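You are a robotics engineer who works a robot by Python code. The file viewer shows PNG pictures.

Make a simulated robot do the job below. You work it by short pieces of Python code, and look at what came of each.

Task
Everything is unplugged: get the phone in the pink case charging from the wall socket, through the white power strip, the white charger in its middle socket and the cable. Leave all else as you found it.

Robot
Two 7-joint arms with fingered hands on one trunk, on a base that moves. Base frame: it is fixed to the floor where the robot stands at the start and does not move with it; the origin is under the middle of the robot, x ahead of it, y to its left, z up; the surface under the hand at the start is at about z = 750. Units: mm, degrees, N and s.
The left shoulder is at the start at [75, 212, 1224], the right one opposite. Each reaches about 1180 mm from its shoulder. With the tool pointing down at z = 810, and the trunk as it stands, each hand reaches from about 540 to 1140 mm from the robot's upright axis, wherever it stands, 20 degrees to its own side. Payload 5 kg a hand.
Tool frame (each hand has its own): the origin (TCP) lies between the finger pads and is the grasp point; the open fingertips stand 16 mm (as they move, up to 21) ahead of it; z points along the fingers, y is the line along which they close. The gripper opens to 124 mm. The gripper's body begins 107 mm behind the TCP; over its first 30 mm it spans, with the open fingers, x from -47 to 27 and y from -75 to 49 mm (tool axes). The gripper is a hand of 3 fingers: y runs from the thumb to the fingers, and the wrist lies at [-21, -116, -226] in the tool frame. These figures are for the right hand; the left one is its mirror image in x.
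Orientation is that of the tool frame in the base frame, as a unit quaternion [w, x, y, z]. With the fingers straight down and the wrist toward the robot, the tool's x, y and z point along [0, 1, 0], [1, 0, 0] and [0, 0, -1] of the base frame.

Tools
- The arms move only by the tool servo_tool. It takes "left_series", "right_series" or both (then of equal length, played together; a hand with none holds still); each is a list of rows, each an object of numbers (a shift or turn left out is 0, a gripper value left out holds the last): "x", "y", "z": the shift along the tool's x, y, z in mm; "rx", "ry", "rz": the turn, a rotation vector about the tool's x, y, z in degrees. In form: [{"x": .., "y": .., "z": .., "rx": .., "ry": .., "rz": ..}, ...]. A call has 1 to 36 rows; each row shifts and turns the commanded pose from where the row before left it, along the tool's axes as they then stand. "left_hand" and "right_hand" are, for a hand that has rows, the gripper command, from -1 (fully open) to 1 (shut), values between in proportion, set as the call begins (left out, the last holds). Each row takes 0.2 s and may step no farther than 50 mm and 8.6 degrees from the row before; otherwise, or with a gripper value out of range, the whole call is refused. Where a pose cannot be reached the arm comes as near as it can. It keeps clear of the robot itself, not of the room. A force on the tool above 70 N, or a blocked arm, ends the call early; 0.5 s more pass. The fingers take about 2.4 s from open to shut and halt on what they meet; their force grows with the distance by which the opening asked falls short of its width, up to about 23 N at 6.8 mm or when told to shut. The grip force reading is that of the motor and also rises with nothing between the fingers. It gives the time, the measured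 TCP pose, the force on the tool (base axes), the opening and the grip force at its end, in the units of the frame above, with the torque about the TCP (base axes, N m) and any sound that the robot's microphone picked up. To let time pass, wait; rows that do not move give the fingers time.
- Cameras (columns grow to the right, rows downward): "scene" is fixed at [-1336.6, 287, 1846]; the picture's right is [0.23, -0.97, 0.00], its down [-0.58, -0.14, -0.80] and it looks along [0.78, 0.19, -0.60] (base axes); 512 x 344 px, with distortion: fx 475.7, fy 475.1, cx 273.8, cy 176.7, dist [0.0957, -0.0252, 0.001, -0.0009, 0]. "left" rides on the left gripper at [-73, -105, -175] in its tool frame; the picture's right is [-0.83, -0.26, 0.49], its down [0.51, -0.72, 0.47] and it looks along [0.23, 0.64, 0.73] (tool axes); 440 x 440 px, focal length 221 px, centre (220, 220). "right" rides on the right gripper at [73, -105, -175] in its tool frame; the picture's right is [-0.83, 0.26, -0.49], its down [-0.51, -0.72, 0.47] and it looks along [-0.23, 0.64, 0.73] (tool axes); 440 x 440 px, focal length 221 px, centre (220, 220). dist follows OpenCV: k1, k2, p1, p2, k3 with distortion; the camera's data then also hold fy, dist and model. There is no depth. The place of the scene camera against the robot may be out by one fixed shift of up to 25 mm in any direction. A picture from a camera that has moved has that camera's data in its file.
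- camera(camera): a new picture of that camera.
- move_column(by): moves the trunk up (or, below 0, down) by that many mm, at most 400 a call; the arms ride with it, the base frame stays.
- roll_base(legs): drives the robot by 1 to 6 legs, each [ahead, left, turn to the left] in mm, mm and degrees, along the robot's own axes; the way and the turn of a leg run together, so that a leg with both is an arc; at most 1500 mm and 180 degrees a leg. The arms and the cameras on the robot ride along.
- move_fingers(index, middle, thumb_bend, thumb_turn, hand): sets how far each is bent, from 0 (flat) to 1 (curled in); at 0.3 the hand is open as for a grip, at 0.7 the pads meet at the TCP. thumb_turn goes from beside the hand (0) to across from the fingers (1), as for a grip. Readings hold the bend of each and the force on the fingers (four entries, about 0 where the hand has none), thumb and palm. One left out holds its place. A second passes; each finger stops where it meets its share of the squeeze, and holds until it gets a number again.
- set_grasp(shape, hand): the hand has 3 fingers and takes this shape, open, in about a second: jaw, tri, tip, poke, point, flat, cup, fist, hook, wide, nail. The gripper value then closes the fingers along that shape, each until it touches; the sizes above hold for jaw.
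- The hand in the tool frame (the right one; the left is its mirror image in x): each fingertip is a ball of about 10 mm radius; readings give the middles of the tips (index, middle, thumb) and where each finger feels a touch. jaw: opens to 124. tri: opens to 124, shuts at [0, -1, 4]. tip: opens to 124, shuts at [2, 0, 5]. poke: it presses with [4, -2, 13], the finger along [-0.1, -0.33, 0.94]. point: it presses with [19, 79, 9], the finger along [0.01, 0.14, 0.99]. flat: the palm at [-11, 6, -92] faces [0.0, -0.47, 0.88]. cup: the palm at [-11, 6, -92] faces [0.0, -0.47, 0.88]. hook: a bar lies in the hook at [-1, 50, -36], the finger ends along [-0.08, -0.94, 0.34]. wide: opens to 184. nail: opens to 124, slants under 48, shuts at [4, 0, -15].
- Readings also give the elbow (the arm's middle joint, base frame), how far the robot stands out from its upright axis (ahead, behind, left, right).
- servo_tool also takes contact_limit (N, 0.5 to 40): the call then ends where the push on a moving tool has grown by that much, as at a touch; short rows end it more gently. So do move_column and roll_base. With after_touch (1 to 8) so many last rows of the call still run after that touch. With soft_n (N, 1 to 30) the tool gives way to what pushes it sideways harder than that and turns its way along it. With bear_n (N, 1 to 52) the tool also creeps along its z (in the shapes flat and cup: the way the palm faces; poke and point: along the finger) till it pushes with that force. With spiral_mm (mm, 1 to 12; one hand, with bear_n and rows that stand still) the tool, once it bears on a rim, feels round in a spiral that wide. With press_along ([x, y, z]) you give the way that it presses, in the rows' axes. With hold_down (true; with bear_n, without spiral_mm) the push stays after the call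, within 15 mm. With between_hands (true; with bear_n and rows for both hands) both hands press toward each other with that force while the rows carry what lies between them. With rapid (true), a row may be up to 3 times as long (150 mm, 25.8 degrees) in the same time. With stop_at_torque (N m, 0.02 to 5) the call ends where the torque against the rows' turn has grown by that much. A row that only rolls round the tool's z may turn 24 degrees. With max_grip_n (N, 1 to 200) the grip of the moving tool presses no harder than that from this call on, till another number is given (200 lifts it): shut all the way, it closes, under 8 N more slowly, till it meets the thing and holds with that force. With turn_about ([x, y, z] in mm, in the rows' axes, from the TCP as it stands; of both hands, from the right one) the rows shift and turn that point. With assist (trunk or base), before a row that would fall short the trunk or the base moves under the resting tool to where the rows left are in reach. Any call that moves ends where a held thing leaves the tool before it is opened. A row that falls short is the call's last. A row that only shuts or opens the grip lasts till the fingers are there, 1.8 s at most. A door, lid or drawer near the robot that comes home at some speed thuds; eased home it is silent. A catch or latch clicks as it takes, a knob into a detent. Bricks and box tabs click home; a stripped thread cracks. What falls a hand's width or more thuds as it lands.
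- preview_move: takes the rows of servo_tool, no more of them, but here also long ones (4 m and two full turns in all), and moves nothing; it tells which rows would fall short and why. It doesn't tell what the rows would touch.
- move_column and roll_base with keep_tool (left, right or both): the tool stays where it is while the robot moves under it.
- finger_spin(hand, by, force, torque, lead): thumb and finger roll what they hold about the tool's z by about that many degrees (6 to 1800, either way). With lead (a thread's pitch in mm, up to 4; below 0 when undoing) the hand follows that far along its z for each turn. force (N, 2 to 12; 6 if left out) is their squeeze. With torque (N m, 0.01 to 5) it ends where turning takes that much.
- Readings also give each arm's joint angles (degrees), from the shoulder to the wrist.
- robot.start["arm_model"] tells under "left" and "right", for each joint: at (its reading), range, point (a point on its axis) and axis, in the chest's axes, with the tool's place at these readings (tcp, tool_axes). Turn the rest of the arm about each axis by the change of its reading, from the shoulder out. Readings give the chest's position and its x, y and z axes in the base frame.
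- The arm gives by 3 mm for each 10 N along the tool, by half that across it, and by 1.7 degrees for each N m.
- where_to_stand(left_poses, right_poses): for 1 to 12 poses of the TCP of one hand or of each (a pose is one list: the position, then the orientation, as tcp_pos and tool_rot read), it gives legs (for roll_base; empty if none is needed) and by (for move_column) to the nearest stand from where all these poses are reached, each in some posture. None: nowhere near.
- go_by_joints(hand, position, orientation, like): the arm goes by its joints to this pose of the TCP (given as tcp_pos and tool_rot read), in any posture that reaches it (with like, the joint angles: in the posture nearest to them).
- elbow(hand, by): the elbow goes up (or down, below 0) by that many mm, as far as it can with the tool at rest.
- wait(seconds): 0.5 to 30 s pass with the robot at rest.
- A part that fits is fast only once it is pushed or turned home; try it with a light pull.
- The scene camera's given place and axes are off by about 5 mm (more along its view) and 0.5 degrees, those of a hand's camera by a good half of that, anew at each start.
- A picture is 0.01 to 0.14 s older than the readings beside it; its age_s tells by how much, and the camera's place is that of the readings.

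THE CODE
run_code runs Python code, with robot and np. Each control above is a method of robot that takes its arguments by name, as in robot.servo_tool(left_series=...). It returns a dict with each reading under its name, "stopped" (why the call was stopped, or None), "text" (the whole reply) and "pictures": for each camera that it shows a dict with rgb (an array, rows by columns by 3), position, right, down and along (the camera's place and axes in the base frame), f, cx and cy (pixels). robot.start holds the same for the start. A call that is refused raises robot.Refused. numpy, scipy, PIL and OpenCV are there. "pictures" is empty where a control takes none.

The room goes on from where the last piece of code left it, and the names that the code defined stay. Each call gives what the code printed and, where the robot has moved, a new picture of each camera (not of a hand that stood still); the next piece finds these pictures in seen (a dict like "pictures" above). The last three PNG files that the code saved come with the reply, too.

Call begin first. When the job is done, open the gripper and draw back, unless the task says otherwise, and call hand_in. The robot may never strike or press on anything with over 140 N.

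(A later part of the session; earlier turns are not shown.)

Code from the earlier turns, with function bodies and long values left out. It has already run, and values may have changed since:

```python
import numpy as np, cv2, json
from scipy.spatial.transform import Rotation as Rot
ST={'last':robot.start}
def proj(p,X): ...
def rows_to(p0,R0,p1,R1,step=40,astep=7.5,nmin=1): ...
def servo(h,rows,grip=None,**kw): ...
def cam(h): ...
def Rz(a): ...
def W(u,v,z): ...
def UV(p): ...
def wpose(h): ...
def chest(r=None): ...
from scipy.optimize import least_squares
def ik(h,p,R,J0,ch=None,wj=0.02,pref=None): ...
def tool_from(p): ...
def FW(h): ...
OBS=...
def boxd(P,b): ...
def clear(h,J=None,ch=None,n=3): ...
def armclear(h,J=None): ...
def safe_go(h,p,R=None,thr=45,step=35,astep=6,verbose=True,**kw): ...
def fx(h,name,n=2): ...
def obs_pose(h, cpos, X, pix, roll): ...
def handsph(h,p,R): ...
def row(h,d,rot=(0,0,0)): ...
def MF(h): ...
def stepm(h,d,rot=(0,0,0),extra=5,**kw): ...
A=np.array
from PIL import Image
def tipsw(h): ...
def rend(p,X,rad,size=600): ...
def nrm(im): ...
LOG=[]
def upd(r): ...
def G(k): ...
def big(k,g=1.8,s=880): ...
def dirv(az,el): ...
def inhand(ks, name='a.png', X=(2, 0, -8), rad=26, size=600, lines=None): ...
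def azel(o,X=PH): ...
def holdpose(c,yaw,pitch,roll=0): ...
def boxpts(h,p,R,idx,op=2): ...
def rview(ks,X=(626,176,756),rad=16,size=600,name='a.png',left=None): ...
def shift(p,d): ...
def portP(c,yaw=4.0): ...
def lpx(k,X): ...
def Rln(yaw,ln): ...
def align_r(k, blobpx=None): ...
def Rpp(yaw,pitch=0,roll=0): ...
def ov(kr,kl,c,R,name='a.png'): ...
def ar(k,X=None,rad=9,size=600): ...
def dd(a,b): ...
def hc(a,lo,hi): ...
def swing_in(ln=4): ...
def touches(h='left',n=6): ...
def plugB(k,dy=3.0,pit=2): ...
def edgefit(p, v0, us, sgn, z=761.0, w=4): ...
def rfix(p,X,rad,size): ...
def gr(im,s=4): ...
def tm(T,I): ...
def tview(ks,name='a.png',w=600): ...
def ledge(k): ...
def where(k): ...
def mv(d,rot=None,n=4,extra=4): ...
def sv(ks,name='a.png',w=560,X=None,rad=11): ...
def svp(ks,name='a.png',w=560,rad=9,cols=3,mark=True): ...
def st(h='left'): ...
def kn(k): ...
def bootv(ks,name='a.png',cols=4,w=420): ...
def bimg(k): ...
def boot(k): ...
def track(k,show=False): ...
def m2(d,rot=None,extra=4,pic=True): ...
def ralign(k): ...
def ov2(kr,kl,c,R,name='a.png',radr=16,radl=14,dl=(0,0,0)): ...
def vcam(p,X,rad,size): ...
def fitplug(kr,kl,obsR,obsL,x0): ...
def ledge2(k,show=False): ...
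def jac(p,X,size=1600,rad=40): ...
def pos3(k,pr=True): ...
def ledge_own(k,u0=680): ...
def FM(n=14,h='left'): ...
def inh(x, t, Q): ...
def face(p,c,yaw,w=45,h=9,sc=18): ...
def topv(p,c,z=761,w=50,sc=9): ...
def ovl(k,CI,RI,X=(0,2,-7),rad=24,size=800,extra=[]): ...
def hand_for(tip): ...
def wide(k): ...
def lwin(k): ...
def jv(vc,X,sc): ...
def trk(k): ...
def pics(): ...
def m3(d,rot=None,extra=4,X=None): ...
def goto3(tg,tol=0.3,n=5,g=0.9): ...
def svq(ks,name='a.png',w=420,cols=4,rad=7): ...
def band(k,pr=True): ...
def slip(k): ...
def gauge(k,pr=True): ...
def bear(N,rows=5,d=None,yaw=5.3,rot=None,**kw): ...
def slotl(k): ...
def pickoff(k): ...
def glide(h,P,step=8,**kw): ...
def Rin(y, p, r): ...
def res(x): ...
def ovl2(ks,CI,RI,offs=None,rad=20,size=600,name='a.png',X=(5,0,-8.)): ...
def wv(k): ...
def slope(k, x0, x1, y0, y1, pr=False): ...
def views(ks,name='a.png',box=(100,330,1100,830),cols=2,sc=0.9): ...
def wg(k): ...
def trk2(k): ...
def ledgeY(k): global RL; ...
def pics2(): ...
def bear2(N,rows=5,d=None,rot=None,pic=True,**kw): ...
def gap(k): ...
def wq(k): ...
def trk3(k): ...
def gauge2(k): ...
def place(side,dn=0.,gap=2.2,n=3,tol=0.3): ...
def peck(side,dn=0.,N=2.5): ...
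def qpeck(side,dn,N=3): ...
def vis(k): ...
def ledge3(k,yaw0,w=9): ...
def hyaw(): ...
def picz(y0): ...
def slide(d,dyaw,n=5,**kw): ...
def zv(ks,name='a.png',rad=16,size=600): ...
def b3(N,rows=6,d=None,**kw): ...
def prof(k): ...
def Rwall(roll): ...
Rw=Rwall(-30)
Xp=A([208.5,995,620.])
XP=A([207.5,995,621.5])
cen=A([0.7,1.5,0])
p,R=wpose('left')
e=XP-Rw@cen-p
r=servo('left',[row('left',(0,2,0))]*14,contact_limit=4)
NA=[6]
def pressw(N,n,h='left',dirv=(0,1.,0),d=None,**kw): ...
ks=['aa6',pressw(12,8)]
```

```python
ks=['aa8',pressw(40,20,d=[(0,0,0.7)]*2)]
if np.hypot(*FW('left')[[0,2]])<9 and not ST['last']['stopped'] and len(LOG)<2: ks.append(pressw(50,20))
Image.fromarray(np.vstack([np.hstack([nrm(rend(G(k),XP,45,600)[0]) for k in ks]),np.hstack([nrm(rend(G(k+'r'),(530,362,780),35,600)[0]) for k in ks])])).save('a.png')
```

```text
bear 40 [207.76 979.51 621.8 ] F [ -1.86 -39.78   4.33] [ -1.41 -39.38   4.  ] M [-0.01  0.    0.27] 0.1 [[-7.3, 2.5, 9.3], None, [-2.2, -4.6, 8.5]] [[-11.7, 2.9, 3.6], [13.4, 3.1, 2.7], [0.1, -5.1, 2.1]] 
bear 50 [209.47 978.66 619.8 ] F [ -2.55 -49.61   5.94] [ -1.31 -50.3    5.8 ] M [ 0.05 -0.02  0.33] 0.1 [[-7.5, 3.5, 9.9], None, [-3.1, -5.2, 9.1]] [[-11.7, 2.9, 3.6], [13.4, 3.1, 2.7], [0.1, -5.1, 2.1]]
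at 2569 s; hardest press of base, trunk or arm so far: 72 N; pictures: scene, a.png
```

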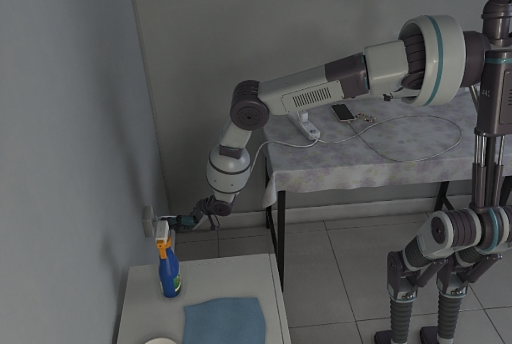

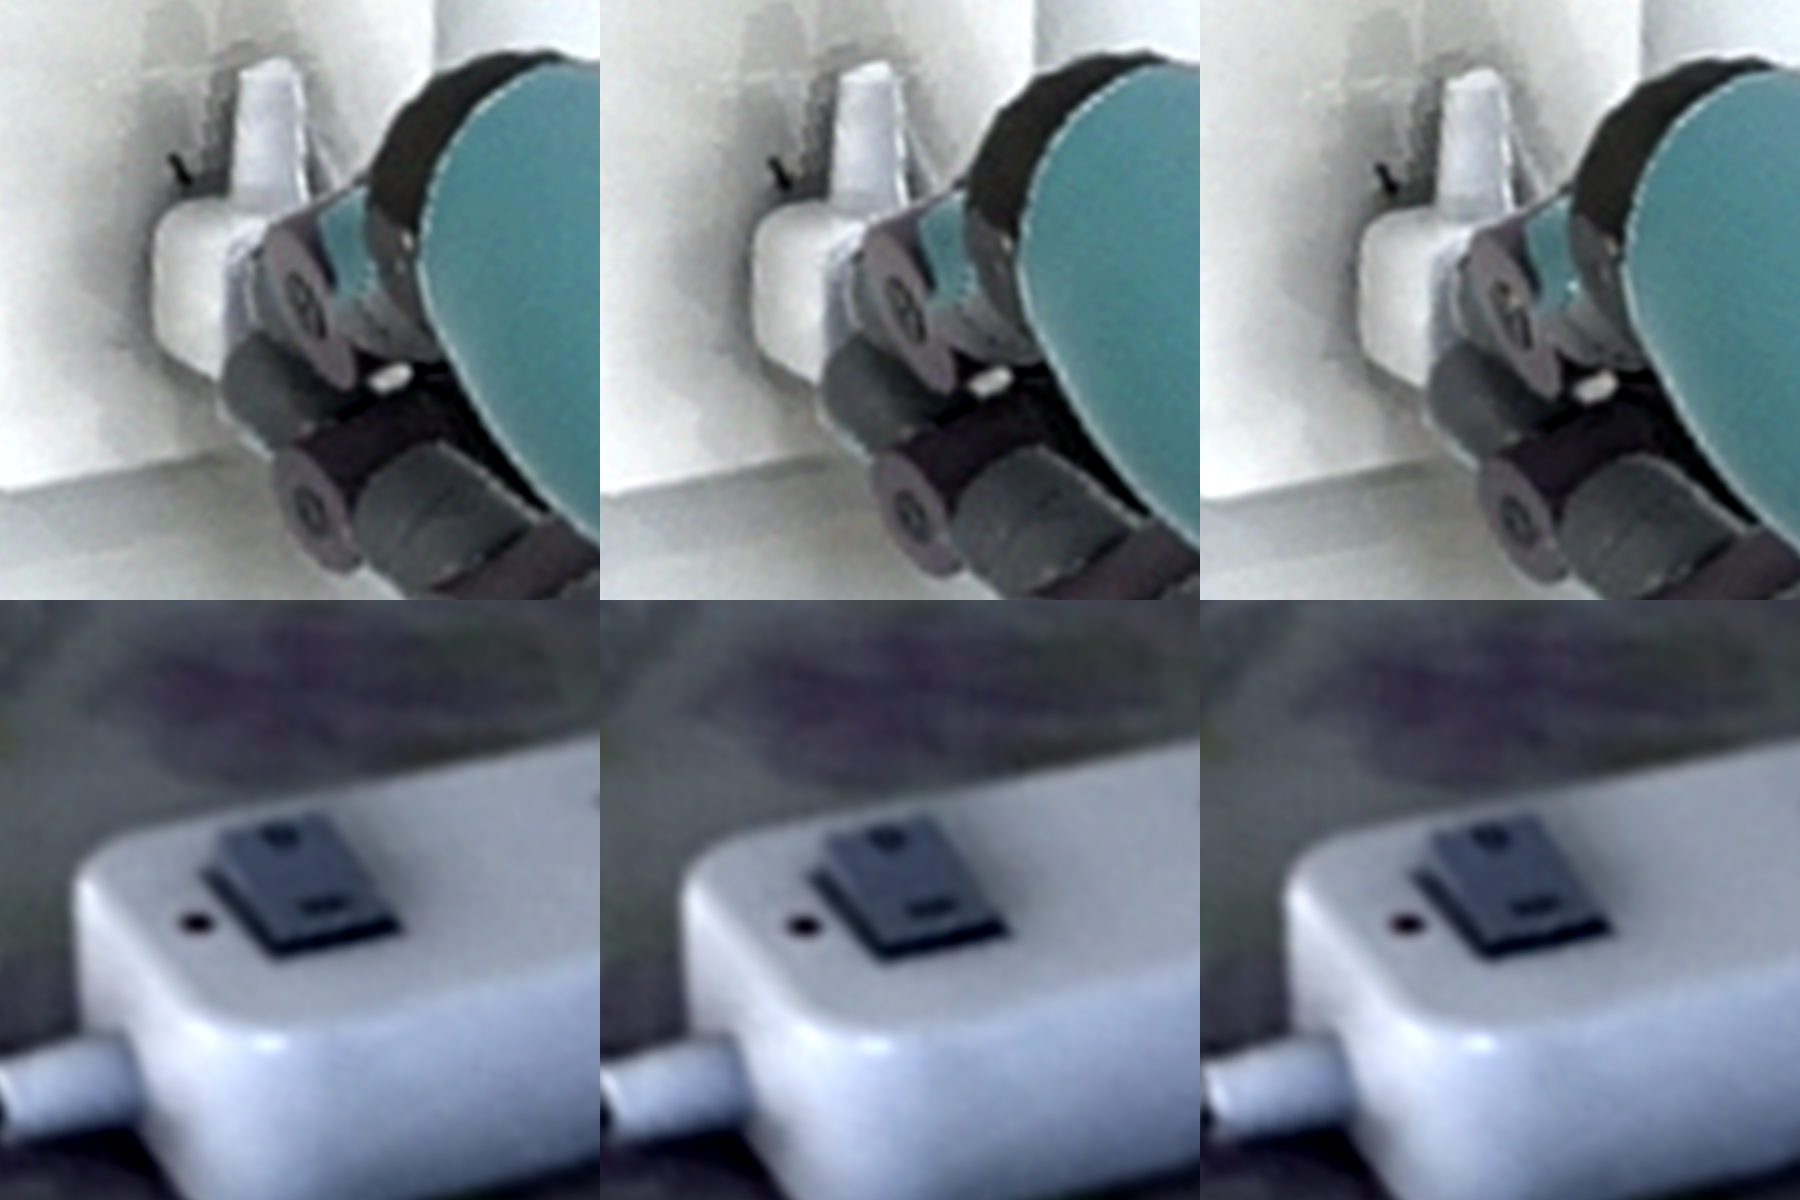

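```python
r=servo('left',[row('left',(0,-3,0))]*6+[row('left',(0,-8,0))]*4+[{}]*2); print(wpose('left')[0],FW('left'))
ch=chest(); res_=[]
Xg=A([207.5,1018,621.5])
for cpos in [A([150,1003,740.]),A([110,1003,700.]),A([200,1003,760.]),A([90,1003,640.])]:
    for pix in [(330,120),(330,220),(330,320),(220,380),(120,380),(380,380),(220,90),(300,60)]:
        for roll in range(0,360,15):
            p,R=obs_pose('left',cpos,Xg,pix,roll); P,r_=handsph('left',p,R)
            c=min((boxd(P,b)-r_).min() for n,b in OBS.items() if n!='lwall'); cw=(1045-P[:,1]-r_); cw[3]+=10; cw=cw.min()
            cs=(boxd(P,([160,990,585],[255,1045,680]))-r_).min()
            if min(c,cs)>20 and cw>20: res_.append((min(c,cs,cw),cpos,pix,roll,p,R))
print(len(res_)); J0=ST['last']['left_joint angles']; out=[]
for c,cpos,pix,roll,p,R in res_:
    J,e,a=ik('left',p,R,J0,ch)
    if e<2 and a<1:
        ca=armclear('left',J); out.append((np.abs(J-A(J0)).max(),c,ca,cpos,pix,roll,p,R,J))
out.sort(key=lambda z:z[0])
for o in out[:14]: print(int(o[0]),int(o[1]),int(o[2]),o[3],o[4],o[5],o[6].round(),o[7][:,2].round(2),o[8].round())
OUT=out
```

```text
[205.47 953.27 622.9 ] [-0.28 -1.6   0.3 ]
8
84 25 75 [ 150. 1003.  740.] (380, 380) 285 [125. 951. 533.] [ 0.39  0.11 -0.92] [  55.   71. -124.   43.  -32.   33.  -49.]
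93 25 71 [ 150. 1003.  740.] (380, 380) 270 [147. 924. 540.] [ 0.39  0.1  -0.92] [  56.   71. -121.   42.  -26.   42.  -44.]
102 25 78 [ 200. 1003.  760.] (380, 380) 0 [ 97. 950. 579.] [ 0.    0.11 -0.99] [  71.   67. -146.   42.  -45.   51.  -34.]
106 25 75 [ 110. 1003.  700.] (380, 380) 270 [185. 937. 509.] [ 0.74  0.11 -0.66] [ 29.  68. -87.  35.   0.  33. -81.]
109 25 79 [ 110. 1003.  700.] (380, 380) 285 [170. 966. 496.] [ 0.74  0.13 -0.66] [  47.   60. -146.   30. -117.  -31.   64.]
111 25 71 [ 200. 1003.  760.] (380, 380) 345 [119. 923. 577.] [ 0.    0.09 -1.  ] [  68.   65. -140.   37.  -37.   60.  -29.]
at 2571 s; hardest press of base, trunk or arm so far: 72 N; pictures: scene, right, left
```

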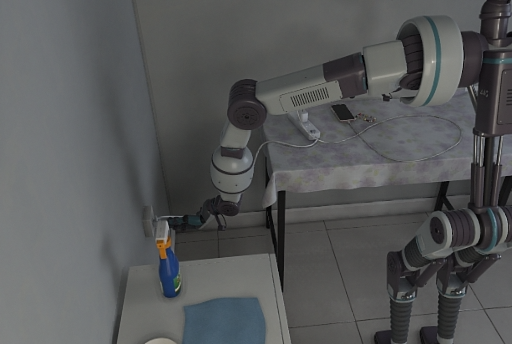

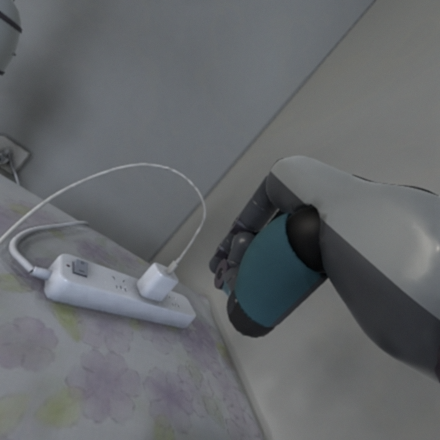

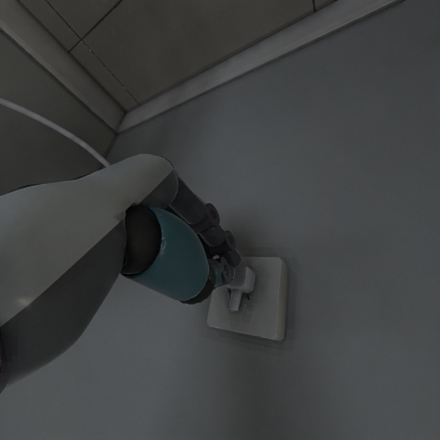

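```python
OBS['socket']=([160,990,585],[255,1045,680])
def pathclear(h,p0,R0,p1,R1,n=12):
    rvv=Rot.from_matrix(R0.T@R1).as_rotvec(); w=(999,)
    for t in np.linspace(0,1,n):
        P,r_=handsph(h,p0+(p1-p0)*t,R0@Rot.from_rotvec(rvv*t).as_matrix())
        for nm,b in OBS.items(): w=min(w,(round((boxd(P,b)-r_).min()),nm,round(t,2)))
    return w
_,_,_,cpos,pix,roll,pg,Rg,Jg=OUT[0]
p,R=wpose('left'); w1=A([130,890,615.]); w2=pg+A([0,-70,10])
print(pathclear('left',p,R,w1,R),pathclear('left',w1,R,w2,Rg),pathclear('left',w2,Rg,pg,Rg))
ok=safe_go('left',w1,R,thr=20,step=20)
if ok and pathclear('left',w1,R,w2,Rg)[0]>15: ok=safe_go('left',w2,Rg,thr=30,step=20,astep=5)
fx('left','ab0',2); Image.fromarray(big('ab0',1.7)).save('a.png')
```

```text
(-28, 'mains1', np.float64(0.0)) (55, 'mains2', np.float64(0.0)) (16, 'lwall', np.float64(1.0))
left uvz [131.33 893.35 613.3 ] F [0.03 0.09 0.5 ] M [0.03, -0.02, 0.0] w 0.1 g 23.5 stop: None
    err [ 1.33  3.35 -1.7 ] [ 0.03  0.07 -0.07] J [53.4, 75.1, -120.5, 81.3, -10.9, -61.7, 31.4] elbow [  68.75  663.66 1163.9 ]
    clear [(57, 'mains2', 'hand'), (97, 'flap', 'fore'), (116, 'mains3', 'hand')] worst arm 69 arm-arm (299, 'upper', 'upper')
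left uvz [124.94 880.47 543.8 ] F [ 0.27 -0.42  0.  ] M [-0.03, 0.01, -0.03] w 0.1 g 22.6 stop: None
    err [-0.11 -0.53  1.26] [-0.09 -0.39 -0.03] J [70.5, 77.3, -135.4, 63.8, -54.1, 24.5, -26.7] elbow [  82.94  670.55 1200.7 ]
    clear [(68, 'socket', 'cam'), (83, 'mains1', 'cam'), (86, 'lwall', 'cam')] worst arm 102 arm-arm (299, 'upper', 'upper')
at 2586 s; hardest press of base, trunk or arm so far: 72 N; pictures: scene, left, a.png
```

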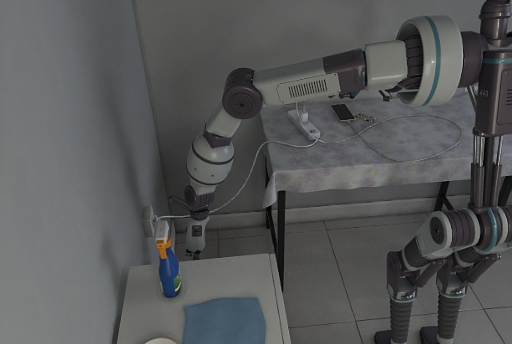

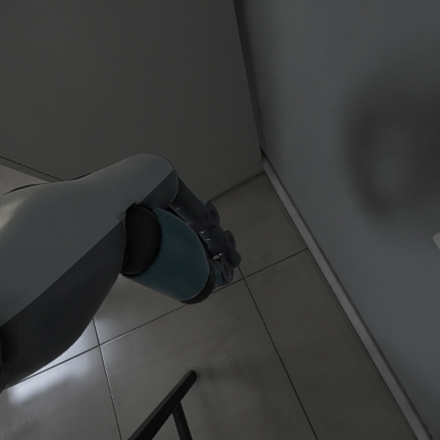

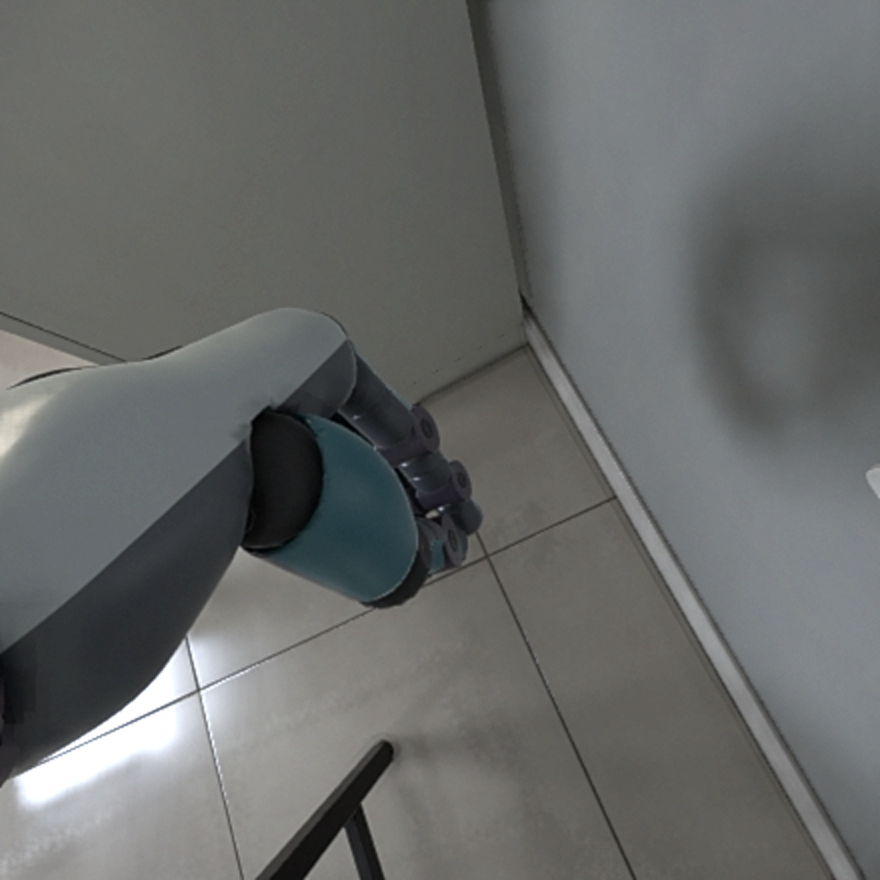

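```python
p,R=wpose('left'); d=pg+A([12,0,0])-p
r=servo('left',[row('left',d/14)]*14+[{}]*2,contact_limit=6); print(wpose('left')[0],FW('left'),r['stopped'])
fx('left','ab1',6); print(UV(G('ab1')['position']))
Image.fromarray(np.hstack([big('ab1',1.7),nrm(rend(G('ab1'),(207.5,1010,625),35,880)[0])])).save('a.png')
```

```text
[136.45 950.13 535.  ] [-0.67 -0.07  0.1 ] None
[ 158.77 1002.39  741.74]
at 2589 s; hardest press of base, trunk or arm so far: 72 N; pictures: scene, left, a.png
```

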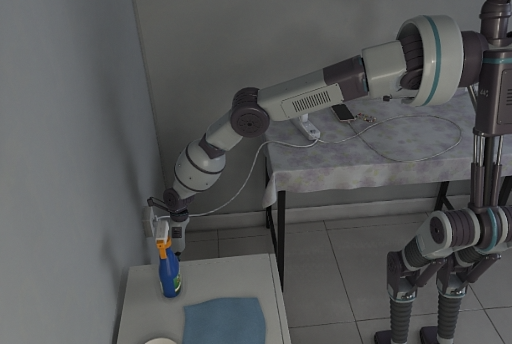

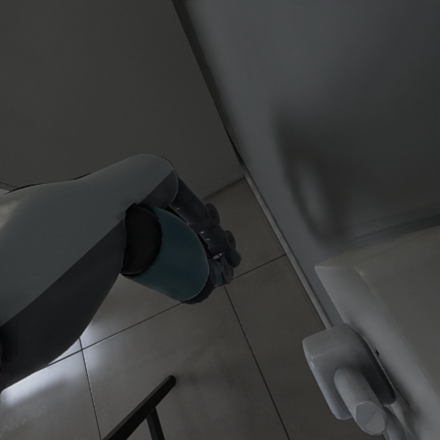

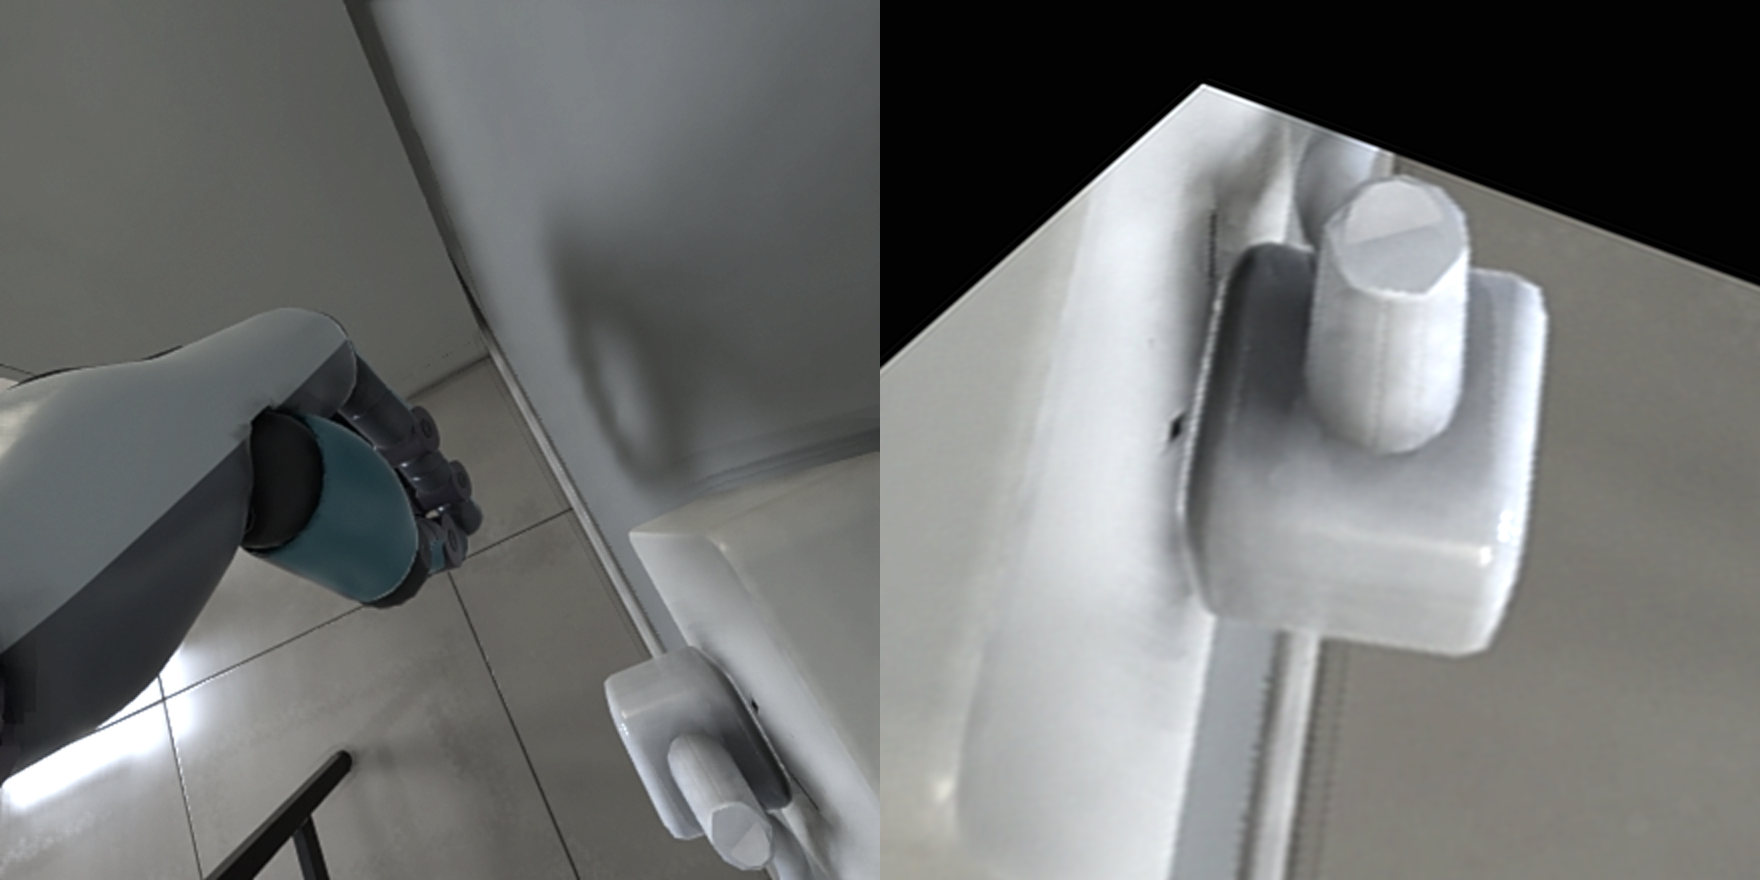

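```python
p,R=wpose('left')
glide('left',p+A([-10,-75,10]),step=12)
ok=safe_go('left',(110,850,900),thr=40,step=30)
Rq=tool_from(G('q6'))[1]; print(Rq, tool_from(G('q6'))[0], tool_from(G('q5r')))
if ok: ok=safe_go('left',(250,720,1060),Rln(45,0),thr=40,step=30)
```

```text
left [126.19 874.35 544.  ] [-0.2  -0.25 -0.11] 0.1 
left uvz [111.75 851.02 901.  ] F [-0.23 -0.34  0.8 ] M [-0.03, 0.01, 0.01] w 0.1 g 22.9 stop: None
    err [1.75 1.02 1.  ] [ 0.02  0.02 -0.09] J [75.6, 120.5, -96.1, 103.1, -90.1, 62.6, -12.8] elbow [-174.4   639.29 1420.6 ]
    clear [(116, 'lwall', 'cam'), (236, 'bottle', 'hand'), (268, 'cab', 'hand')] worst arm 118 arm-arm (299, 'upper', 'upper')
[[-0.07  0.99  0.15]
 [ 0.42  0.17 -0.89]
 [-0.9  -0.   -0.43]] [584.75 425.58 807.81] (array([586.76, 413.17, 828.15]), array([[ 0.01,  0.99, -0.16],
       [ 0.33,  0.15,  0.93],
       [ 0.94, -0.06, -0.33]]))
left uvz [ 250.66  720.2  1058.2 ] F [-0.22 -0.02  0.6 ] M [0.01, 0.01, 0.04] w 0.1 g 23.3 stop: None
    err [ 0.66  0.2  -1.8 ] [0.09 0.14 0.1 ] J [76.7, 123.1, -79.4, 102.2, -35.4, 59.2, 94.6] elbow [-185.92  630.13 1435.6 ]
    clear [(166, 'lwall', 'fore'), (317, 'bottle', 'fore'), (362, 'mains3', 'hand')] worst arm 138 arm-arm (299, 'upper', 'upper')
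at 2607 s; hardest press of base, trunk or arm so far: 72 N; pictures: scene, left
```

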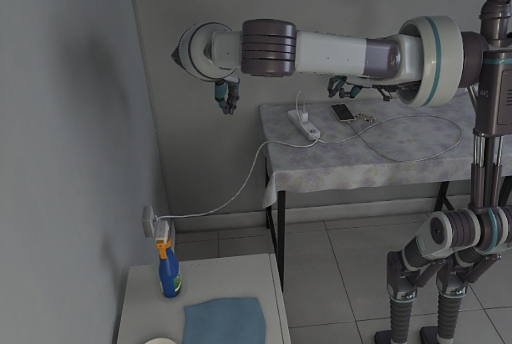

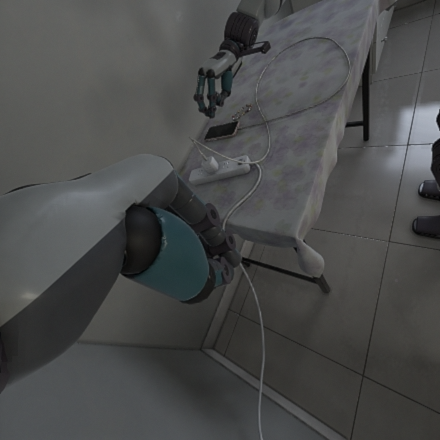

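```python
Rc=Rz(8)@Rq
r=upd(robot.set_grasp(shape='jaw',hand='left')); r=servo('left',[{}]*8,-0.25); print(r['left_width'],r['left_fingertips'])
tg=A([626,394,808.])-Rc[:,2]*130
ch=chest(); J,e,a=ik('left',tg,Rc,ST['last']['left_joint angles'],ch); print(tg,J.round(),e,a,clear('left',J,ch))
J,e,a=ik('left',A([585,425,808.]),Rq,J,ch); print(J.round(),e,a,clear('left',J,ch))
p,R=wpose('left'); print(pathclear('left',p,R,tg+A([0,0,120]),Rc))
pv=robot.preview_move(left_series=rows_to(p,R,tg+A([0,0,120]),Rc,60,8)); print(pv['text'][:600])
```

```text
76.0 [[-8.1, 47.0, 4.7], [15.6, 49.6, 4.6], [-0.1, -48.9, 4.3]]
[590.62 505.98 863.76] [ 61.  81. -79.  87.  27.  30. 118.] 0.0033185120162819216 0.0019318217570013924 [(98, 'arc', 'hand'), (99, 'mains3', 'hand'), (111, 'table', 'hand')]
[ 60.  74. -81.  85.  23.  31. 116.] 0.0005066950336382801 0.0001393290188272594 [(23, 'arc', 'hand'), (48, 'table', 'hand'), (53, 'mains3', 'fore')]
(58, 'arc', np.float64(1.0))
every row is in reach
left fingertips at the last pose, as now bent (base frame): [[419.0, 701.0, 988.0], [414.0, 709.0, 967.0], [340.0, 645.0, 982.0]]
at 2611 s; hardest press of base, trunk or arm so far: 72 N; pictures: scene, left
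```

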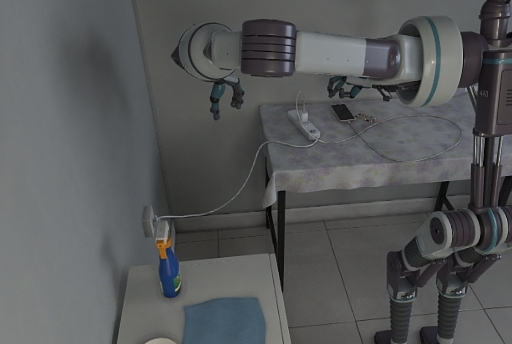

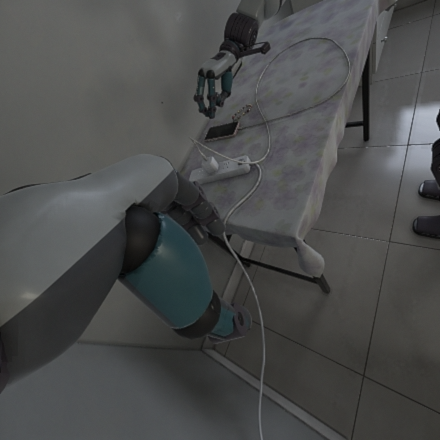

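```python
ok=safe_go('left',tg+A([0,20,120]),Rc,thr=40,step=30)
if ok: ok=safe_go('left',tg,Rc,thr=30,step=20)
fx('left','ab2',4); fx('right','ab2r',4)
Xc=A([626,392,825.])
Image.fromarray(np.hstack([nrm(rend(G(k),Xc,50,450)[0]) for k in ['aa0','aa1','ab2','ab2r']])).save('a.png')
Image.fromarray(np.hstack([big('ab2',1.8),big('ab2r',1.6)])).save('b.png')
```

```text
left uvz [588.23 522.53 981.8 ] F [-0.39 -0.18  0.4 ] M [0.02, -0.01, 0.03] w 76.6 g 0.1 stop: None
    err [-2.39 -3.45 -1.96] [-0.11  0.47  0.02] J [71.4, 89.8, -81.2, 94.1, 12.3, 26.9, 137.4] elbow [  32.18  688.99 1283.4 ]
    clear [(136, 'arc', 'hand'), (210, 'mains3', 'hand'), (225, 'charger', 'hand')] worst arm 166 arm-arm (299, 'upper', 'upper')
left uvz [593.03 506.45 864.7 ] F [ 0.22  0.02 -0.1 ] M [0.01, -0.01, 0.0] w 76.6 g 0.0 stop: None
    err [2.4  0.47 0.94] [-0.23 -0.14  0.12] J [67.9, 81.1, -87.8, 86.1, 30.0, 30.5, 116.0] elbow [  82.73  677.45 1230.  ]
    clear [(98, 'arc', 'hand'), (100, 'mains3', 'hand'), (110, 'table', 'hand')] worst arm 109 arm-arm (299, 'upper', 'upper')
at 2622 s; hardest press of base, trunk or arm so far: 72 N; pictures: scene, left, a.png, b.png
```

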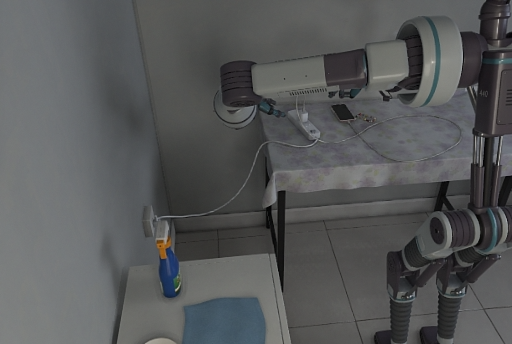

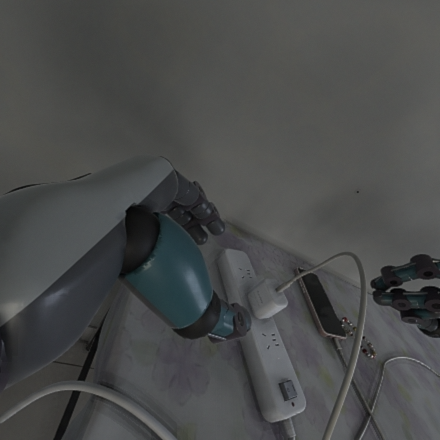

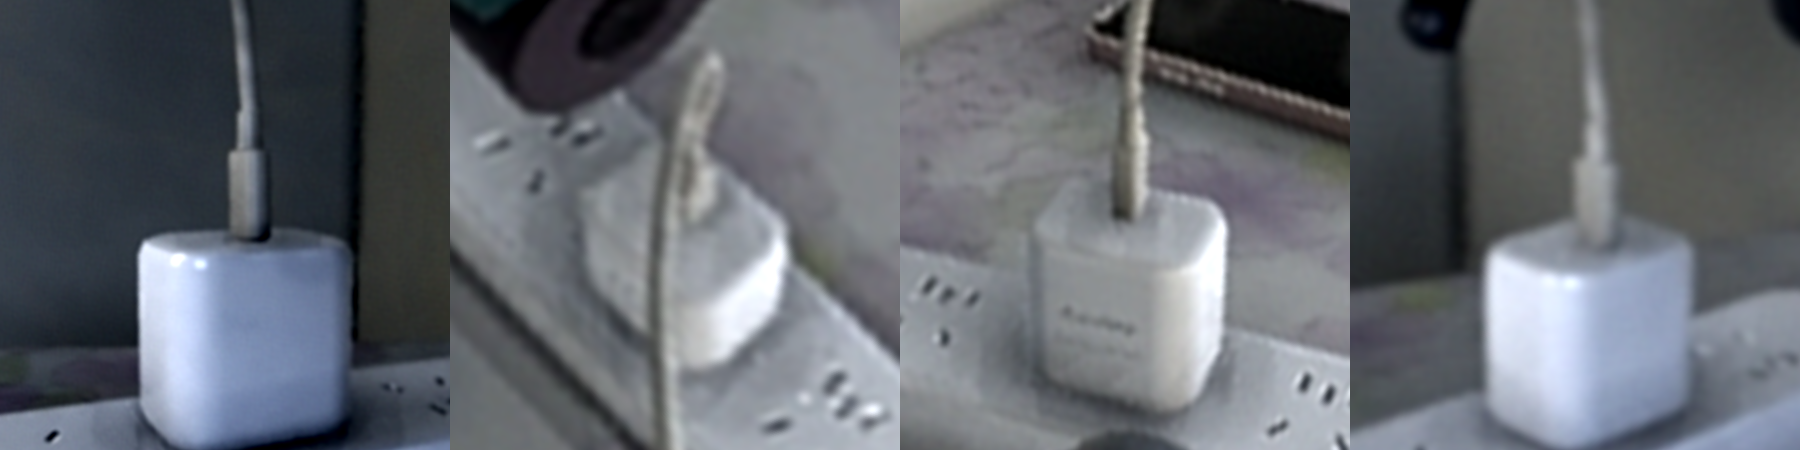

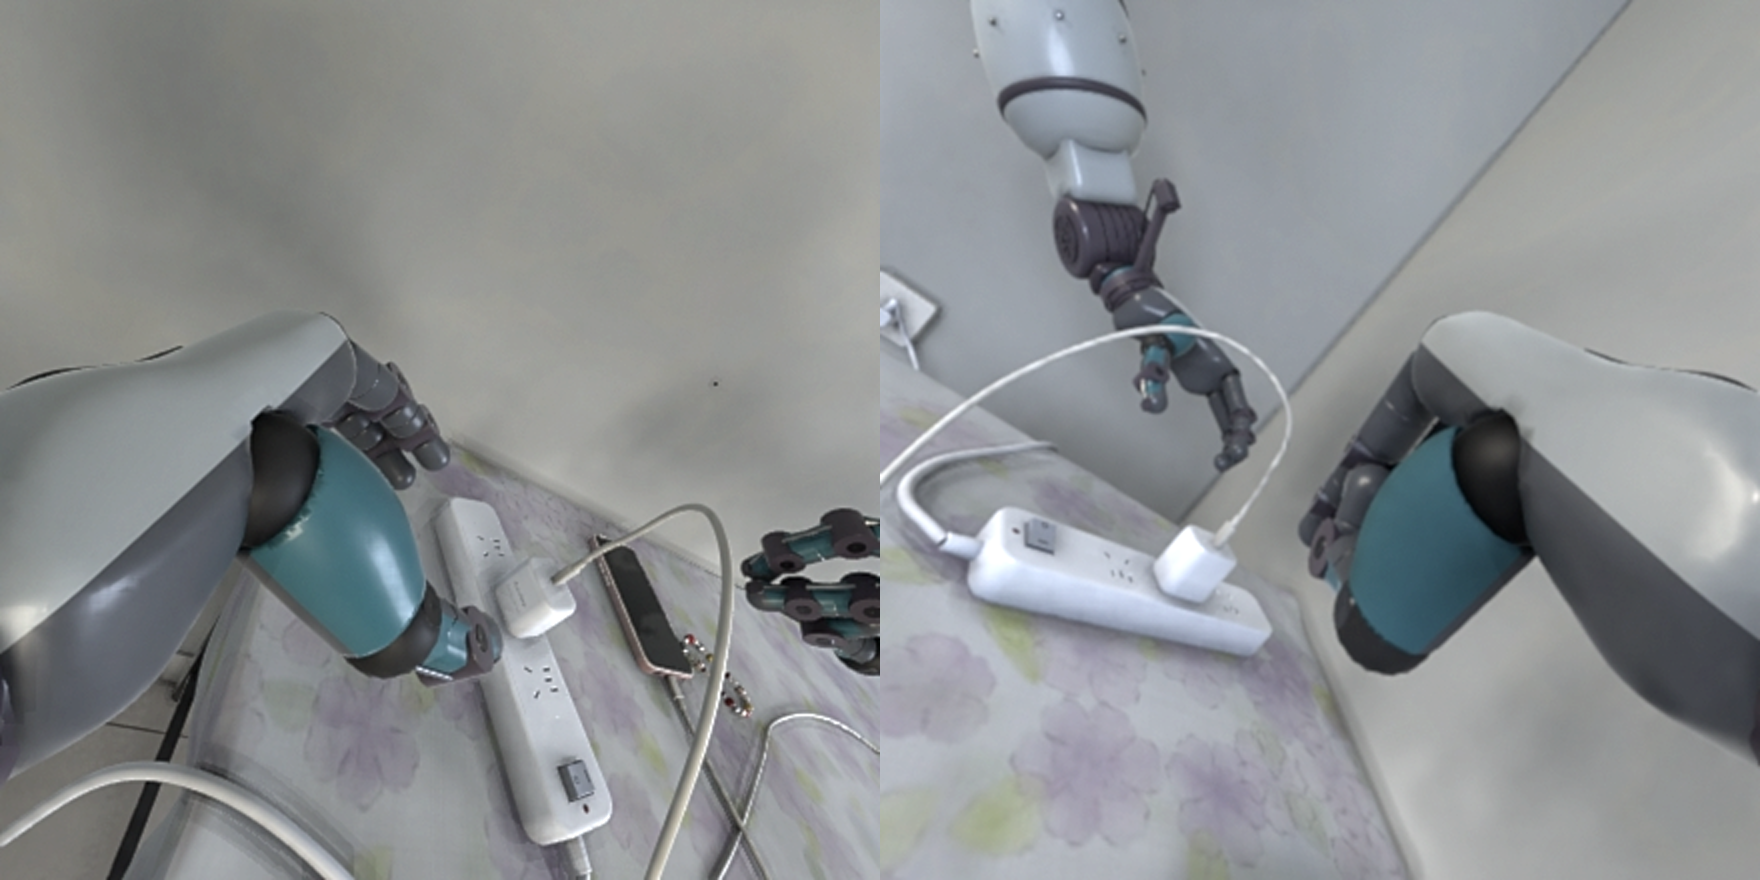

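```python
def tri3(pk,X,rad,size):
    s=least_squares(lambda x:np.concatenate([proj(vcam(G(k),X,rad,size),W(*x))-A(q) for k,q in pk.items()]),A(X,float)); return s.x,s.fun.round(1)
XA,f=tri3({'aa0':(249,236),'ab2':(230,213),'ab2r':(247,243),'aa1':(247,208)},Xc,50,450); print(XA,f)
print(tri3({'aa0':(249,236),'ab2r':(247,243),'ab2':(230,213)},Xc,50,450))
# offset of the earlier good grip against the plug's foot
Image.fromarray(np.hstack([nrm(rend(G(k),(585,415,825),40,450)[0]) for k in ['q6','q6r','s3l','s0r']])).save('a.png')
tg2=XA+A([0,0,-15])-Rc[:,2]*55; print(tg2)
safe_go('left',tg2,Rc,thr=-20,step=12)
fx('left','ab3',3); fx('right','ab3r',3)
Image.fromarray(np.hstack([big('ab3',1.8),big('ab3r',1.6)])).save('b.png'); print(tipsw('left'))
```

```text
[629.4  385.49 822.92] [-5.6  1.9  1.9  2.1  3.9 -2.3 -2.5 -3.5]
(array([629.74, 385.76, 822.97]), array([-4.1,  1.5,  4.8, -3.1, -0. ,  1.8]))
[614.43 432.86 831.51]
left uvz [613.76 433.66 832.2 ] F [-0.84 -0.54  0.8 ] M [0.01, -0.04, 0.05] w 76.6 g 0.0 stop: None
    err [-0.68  0.8   0.69] [ 0.35 -0.01  0.03] J [63.7, 76.0, -83.6, 89.0, 37.3, 23.4, 106.1] elbow [ 107.67  665.62 1197.1 ]
    clear [(26, 'arc', 'hand'), (72, 'table', 'hand'), (74, 'charger', 'hand')] worst arm 78 arm-arm (275, 'hand', 'hand')
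[array([660.9 , 440.5 , 837.46]), array([660.23, 451.18, 816.15]), array([568.34, 415.12, 830.42])]
at 2626 s; hardest press of base, trunk or arm so far: 72 N; pictures: scene, left, a.png, b.png
```

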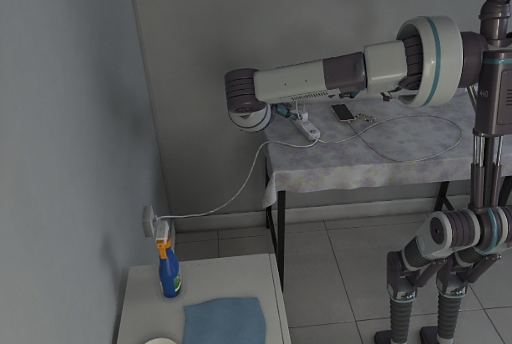

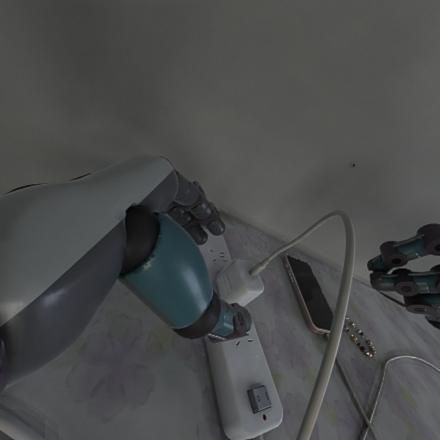

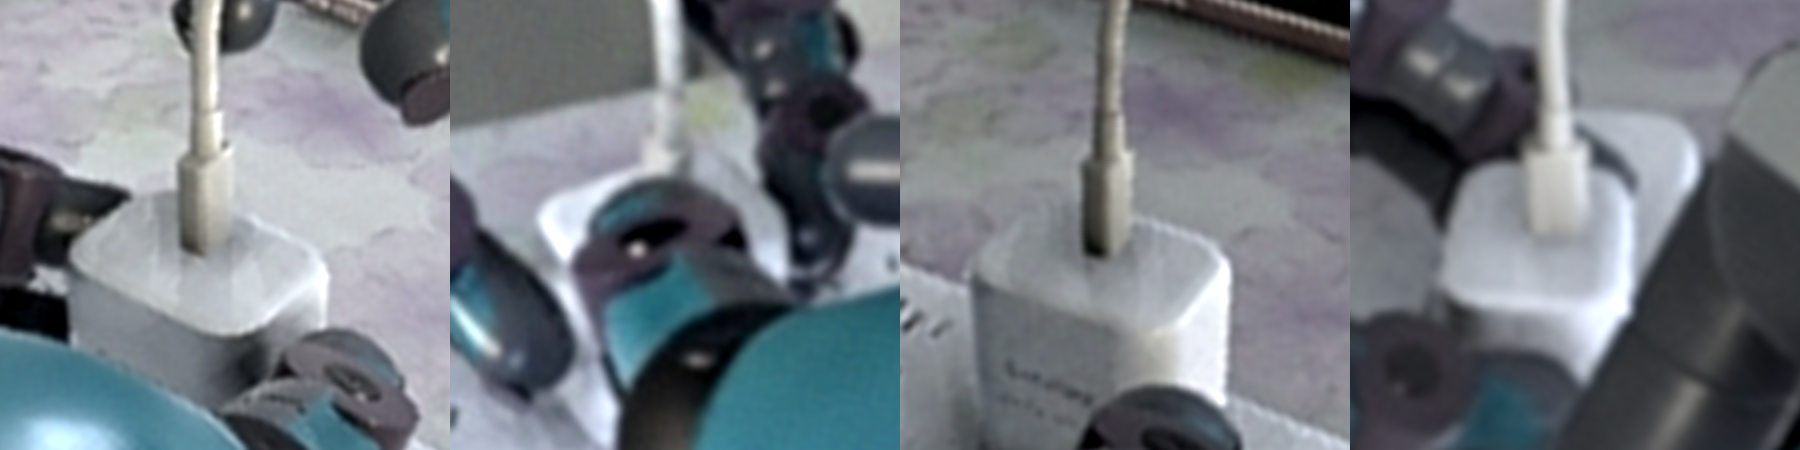

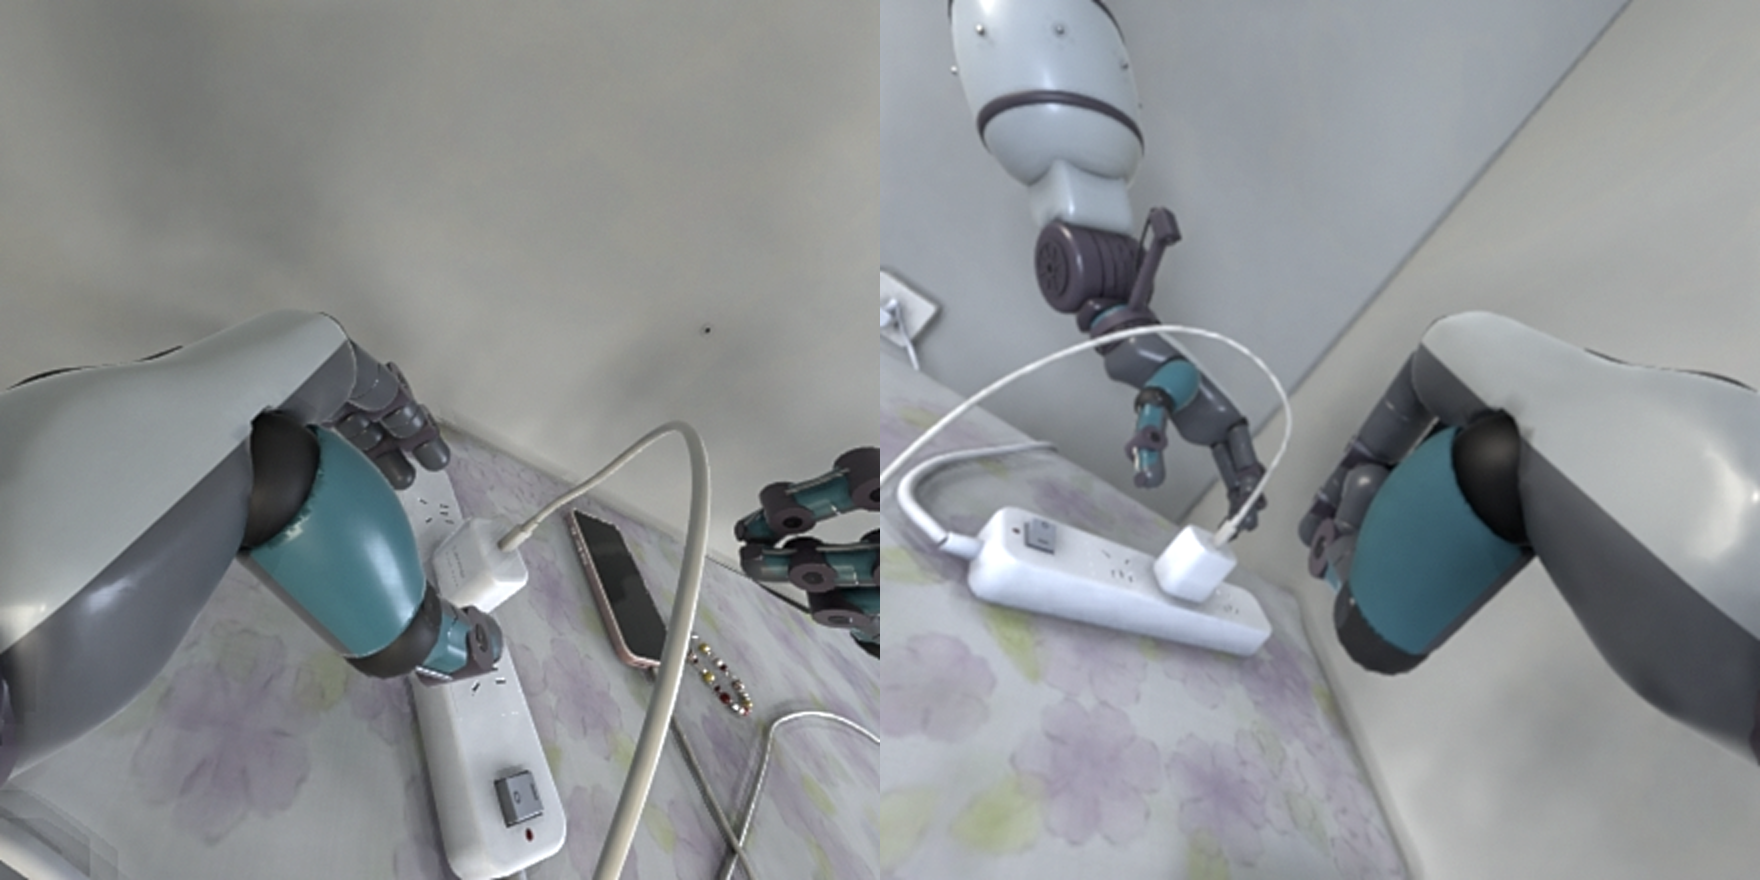

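```python
import time
fx('left','ca1',3); fx('right','ca1r',3)
s=cam('scene'); 
Image.fromarray(np.hstack([big('ca1',1.4),big('ca1r',1.4)])).save('a.png')
Image.fromarray(cv2.resize(s['rgb'],(1536,1032),interpolation=cv2.INTER_CUBIC)).save('b.png')
print(wpose('left'),wpose('right'))
print(Rq,Rc,XA)
print(OBS.keys() if isinstance(OBS,dict) else OBS)
```

```text
(array([613.76, 433.66, 832.2 ]), array([[-0.13,  0.95,  0.27],
       [ 0.41,  0.3 , -0.86],
       [-0.9 ,  0.  , -0.43]])) (array([618.79, 270.47, 900.6 ]), array([[-0.97,  0.03,  0.25],
       [ 0.2 ,  0.7 ,  0.68],
       [-0.16,  0.71, -0.69]]))
[[-0.07  0.99  0.15]
 [ 0.42  0.17 -0.89]
 [-0.9  -0.   -0.43]] [[-0.13  0.95  0.27]
 [ 0.41  0.3  -0.86]
 [-0.9  -0.   -0.43]] [629.4  385.49 822.92]
dict_keys(['table', 'flap', 'leg', 'cab', 'bottle', 'lwall', 'bwall', 'floor', 'strip', 'charger', 'arc', 'phone', 'mains1', 'mains2', 'mains3', 'socket'])
at 2626 s; hardest press of base, trunk or arm so far: 72 N; pictures: a.png, b.png
```

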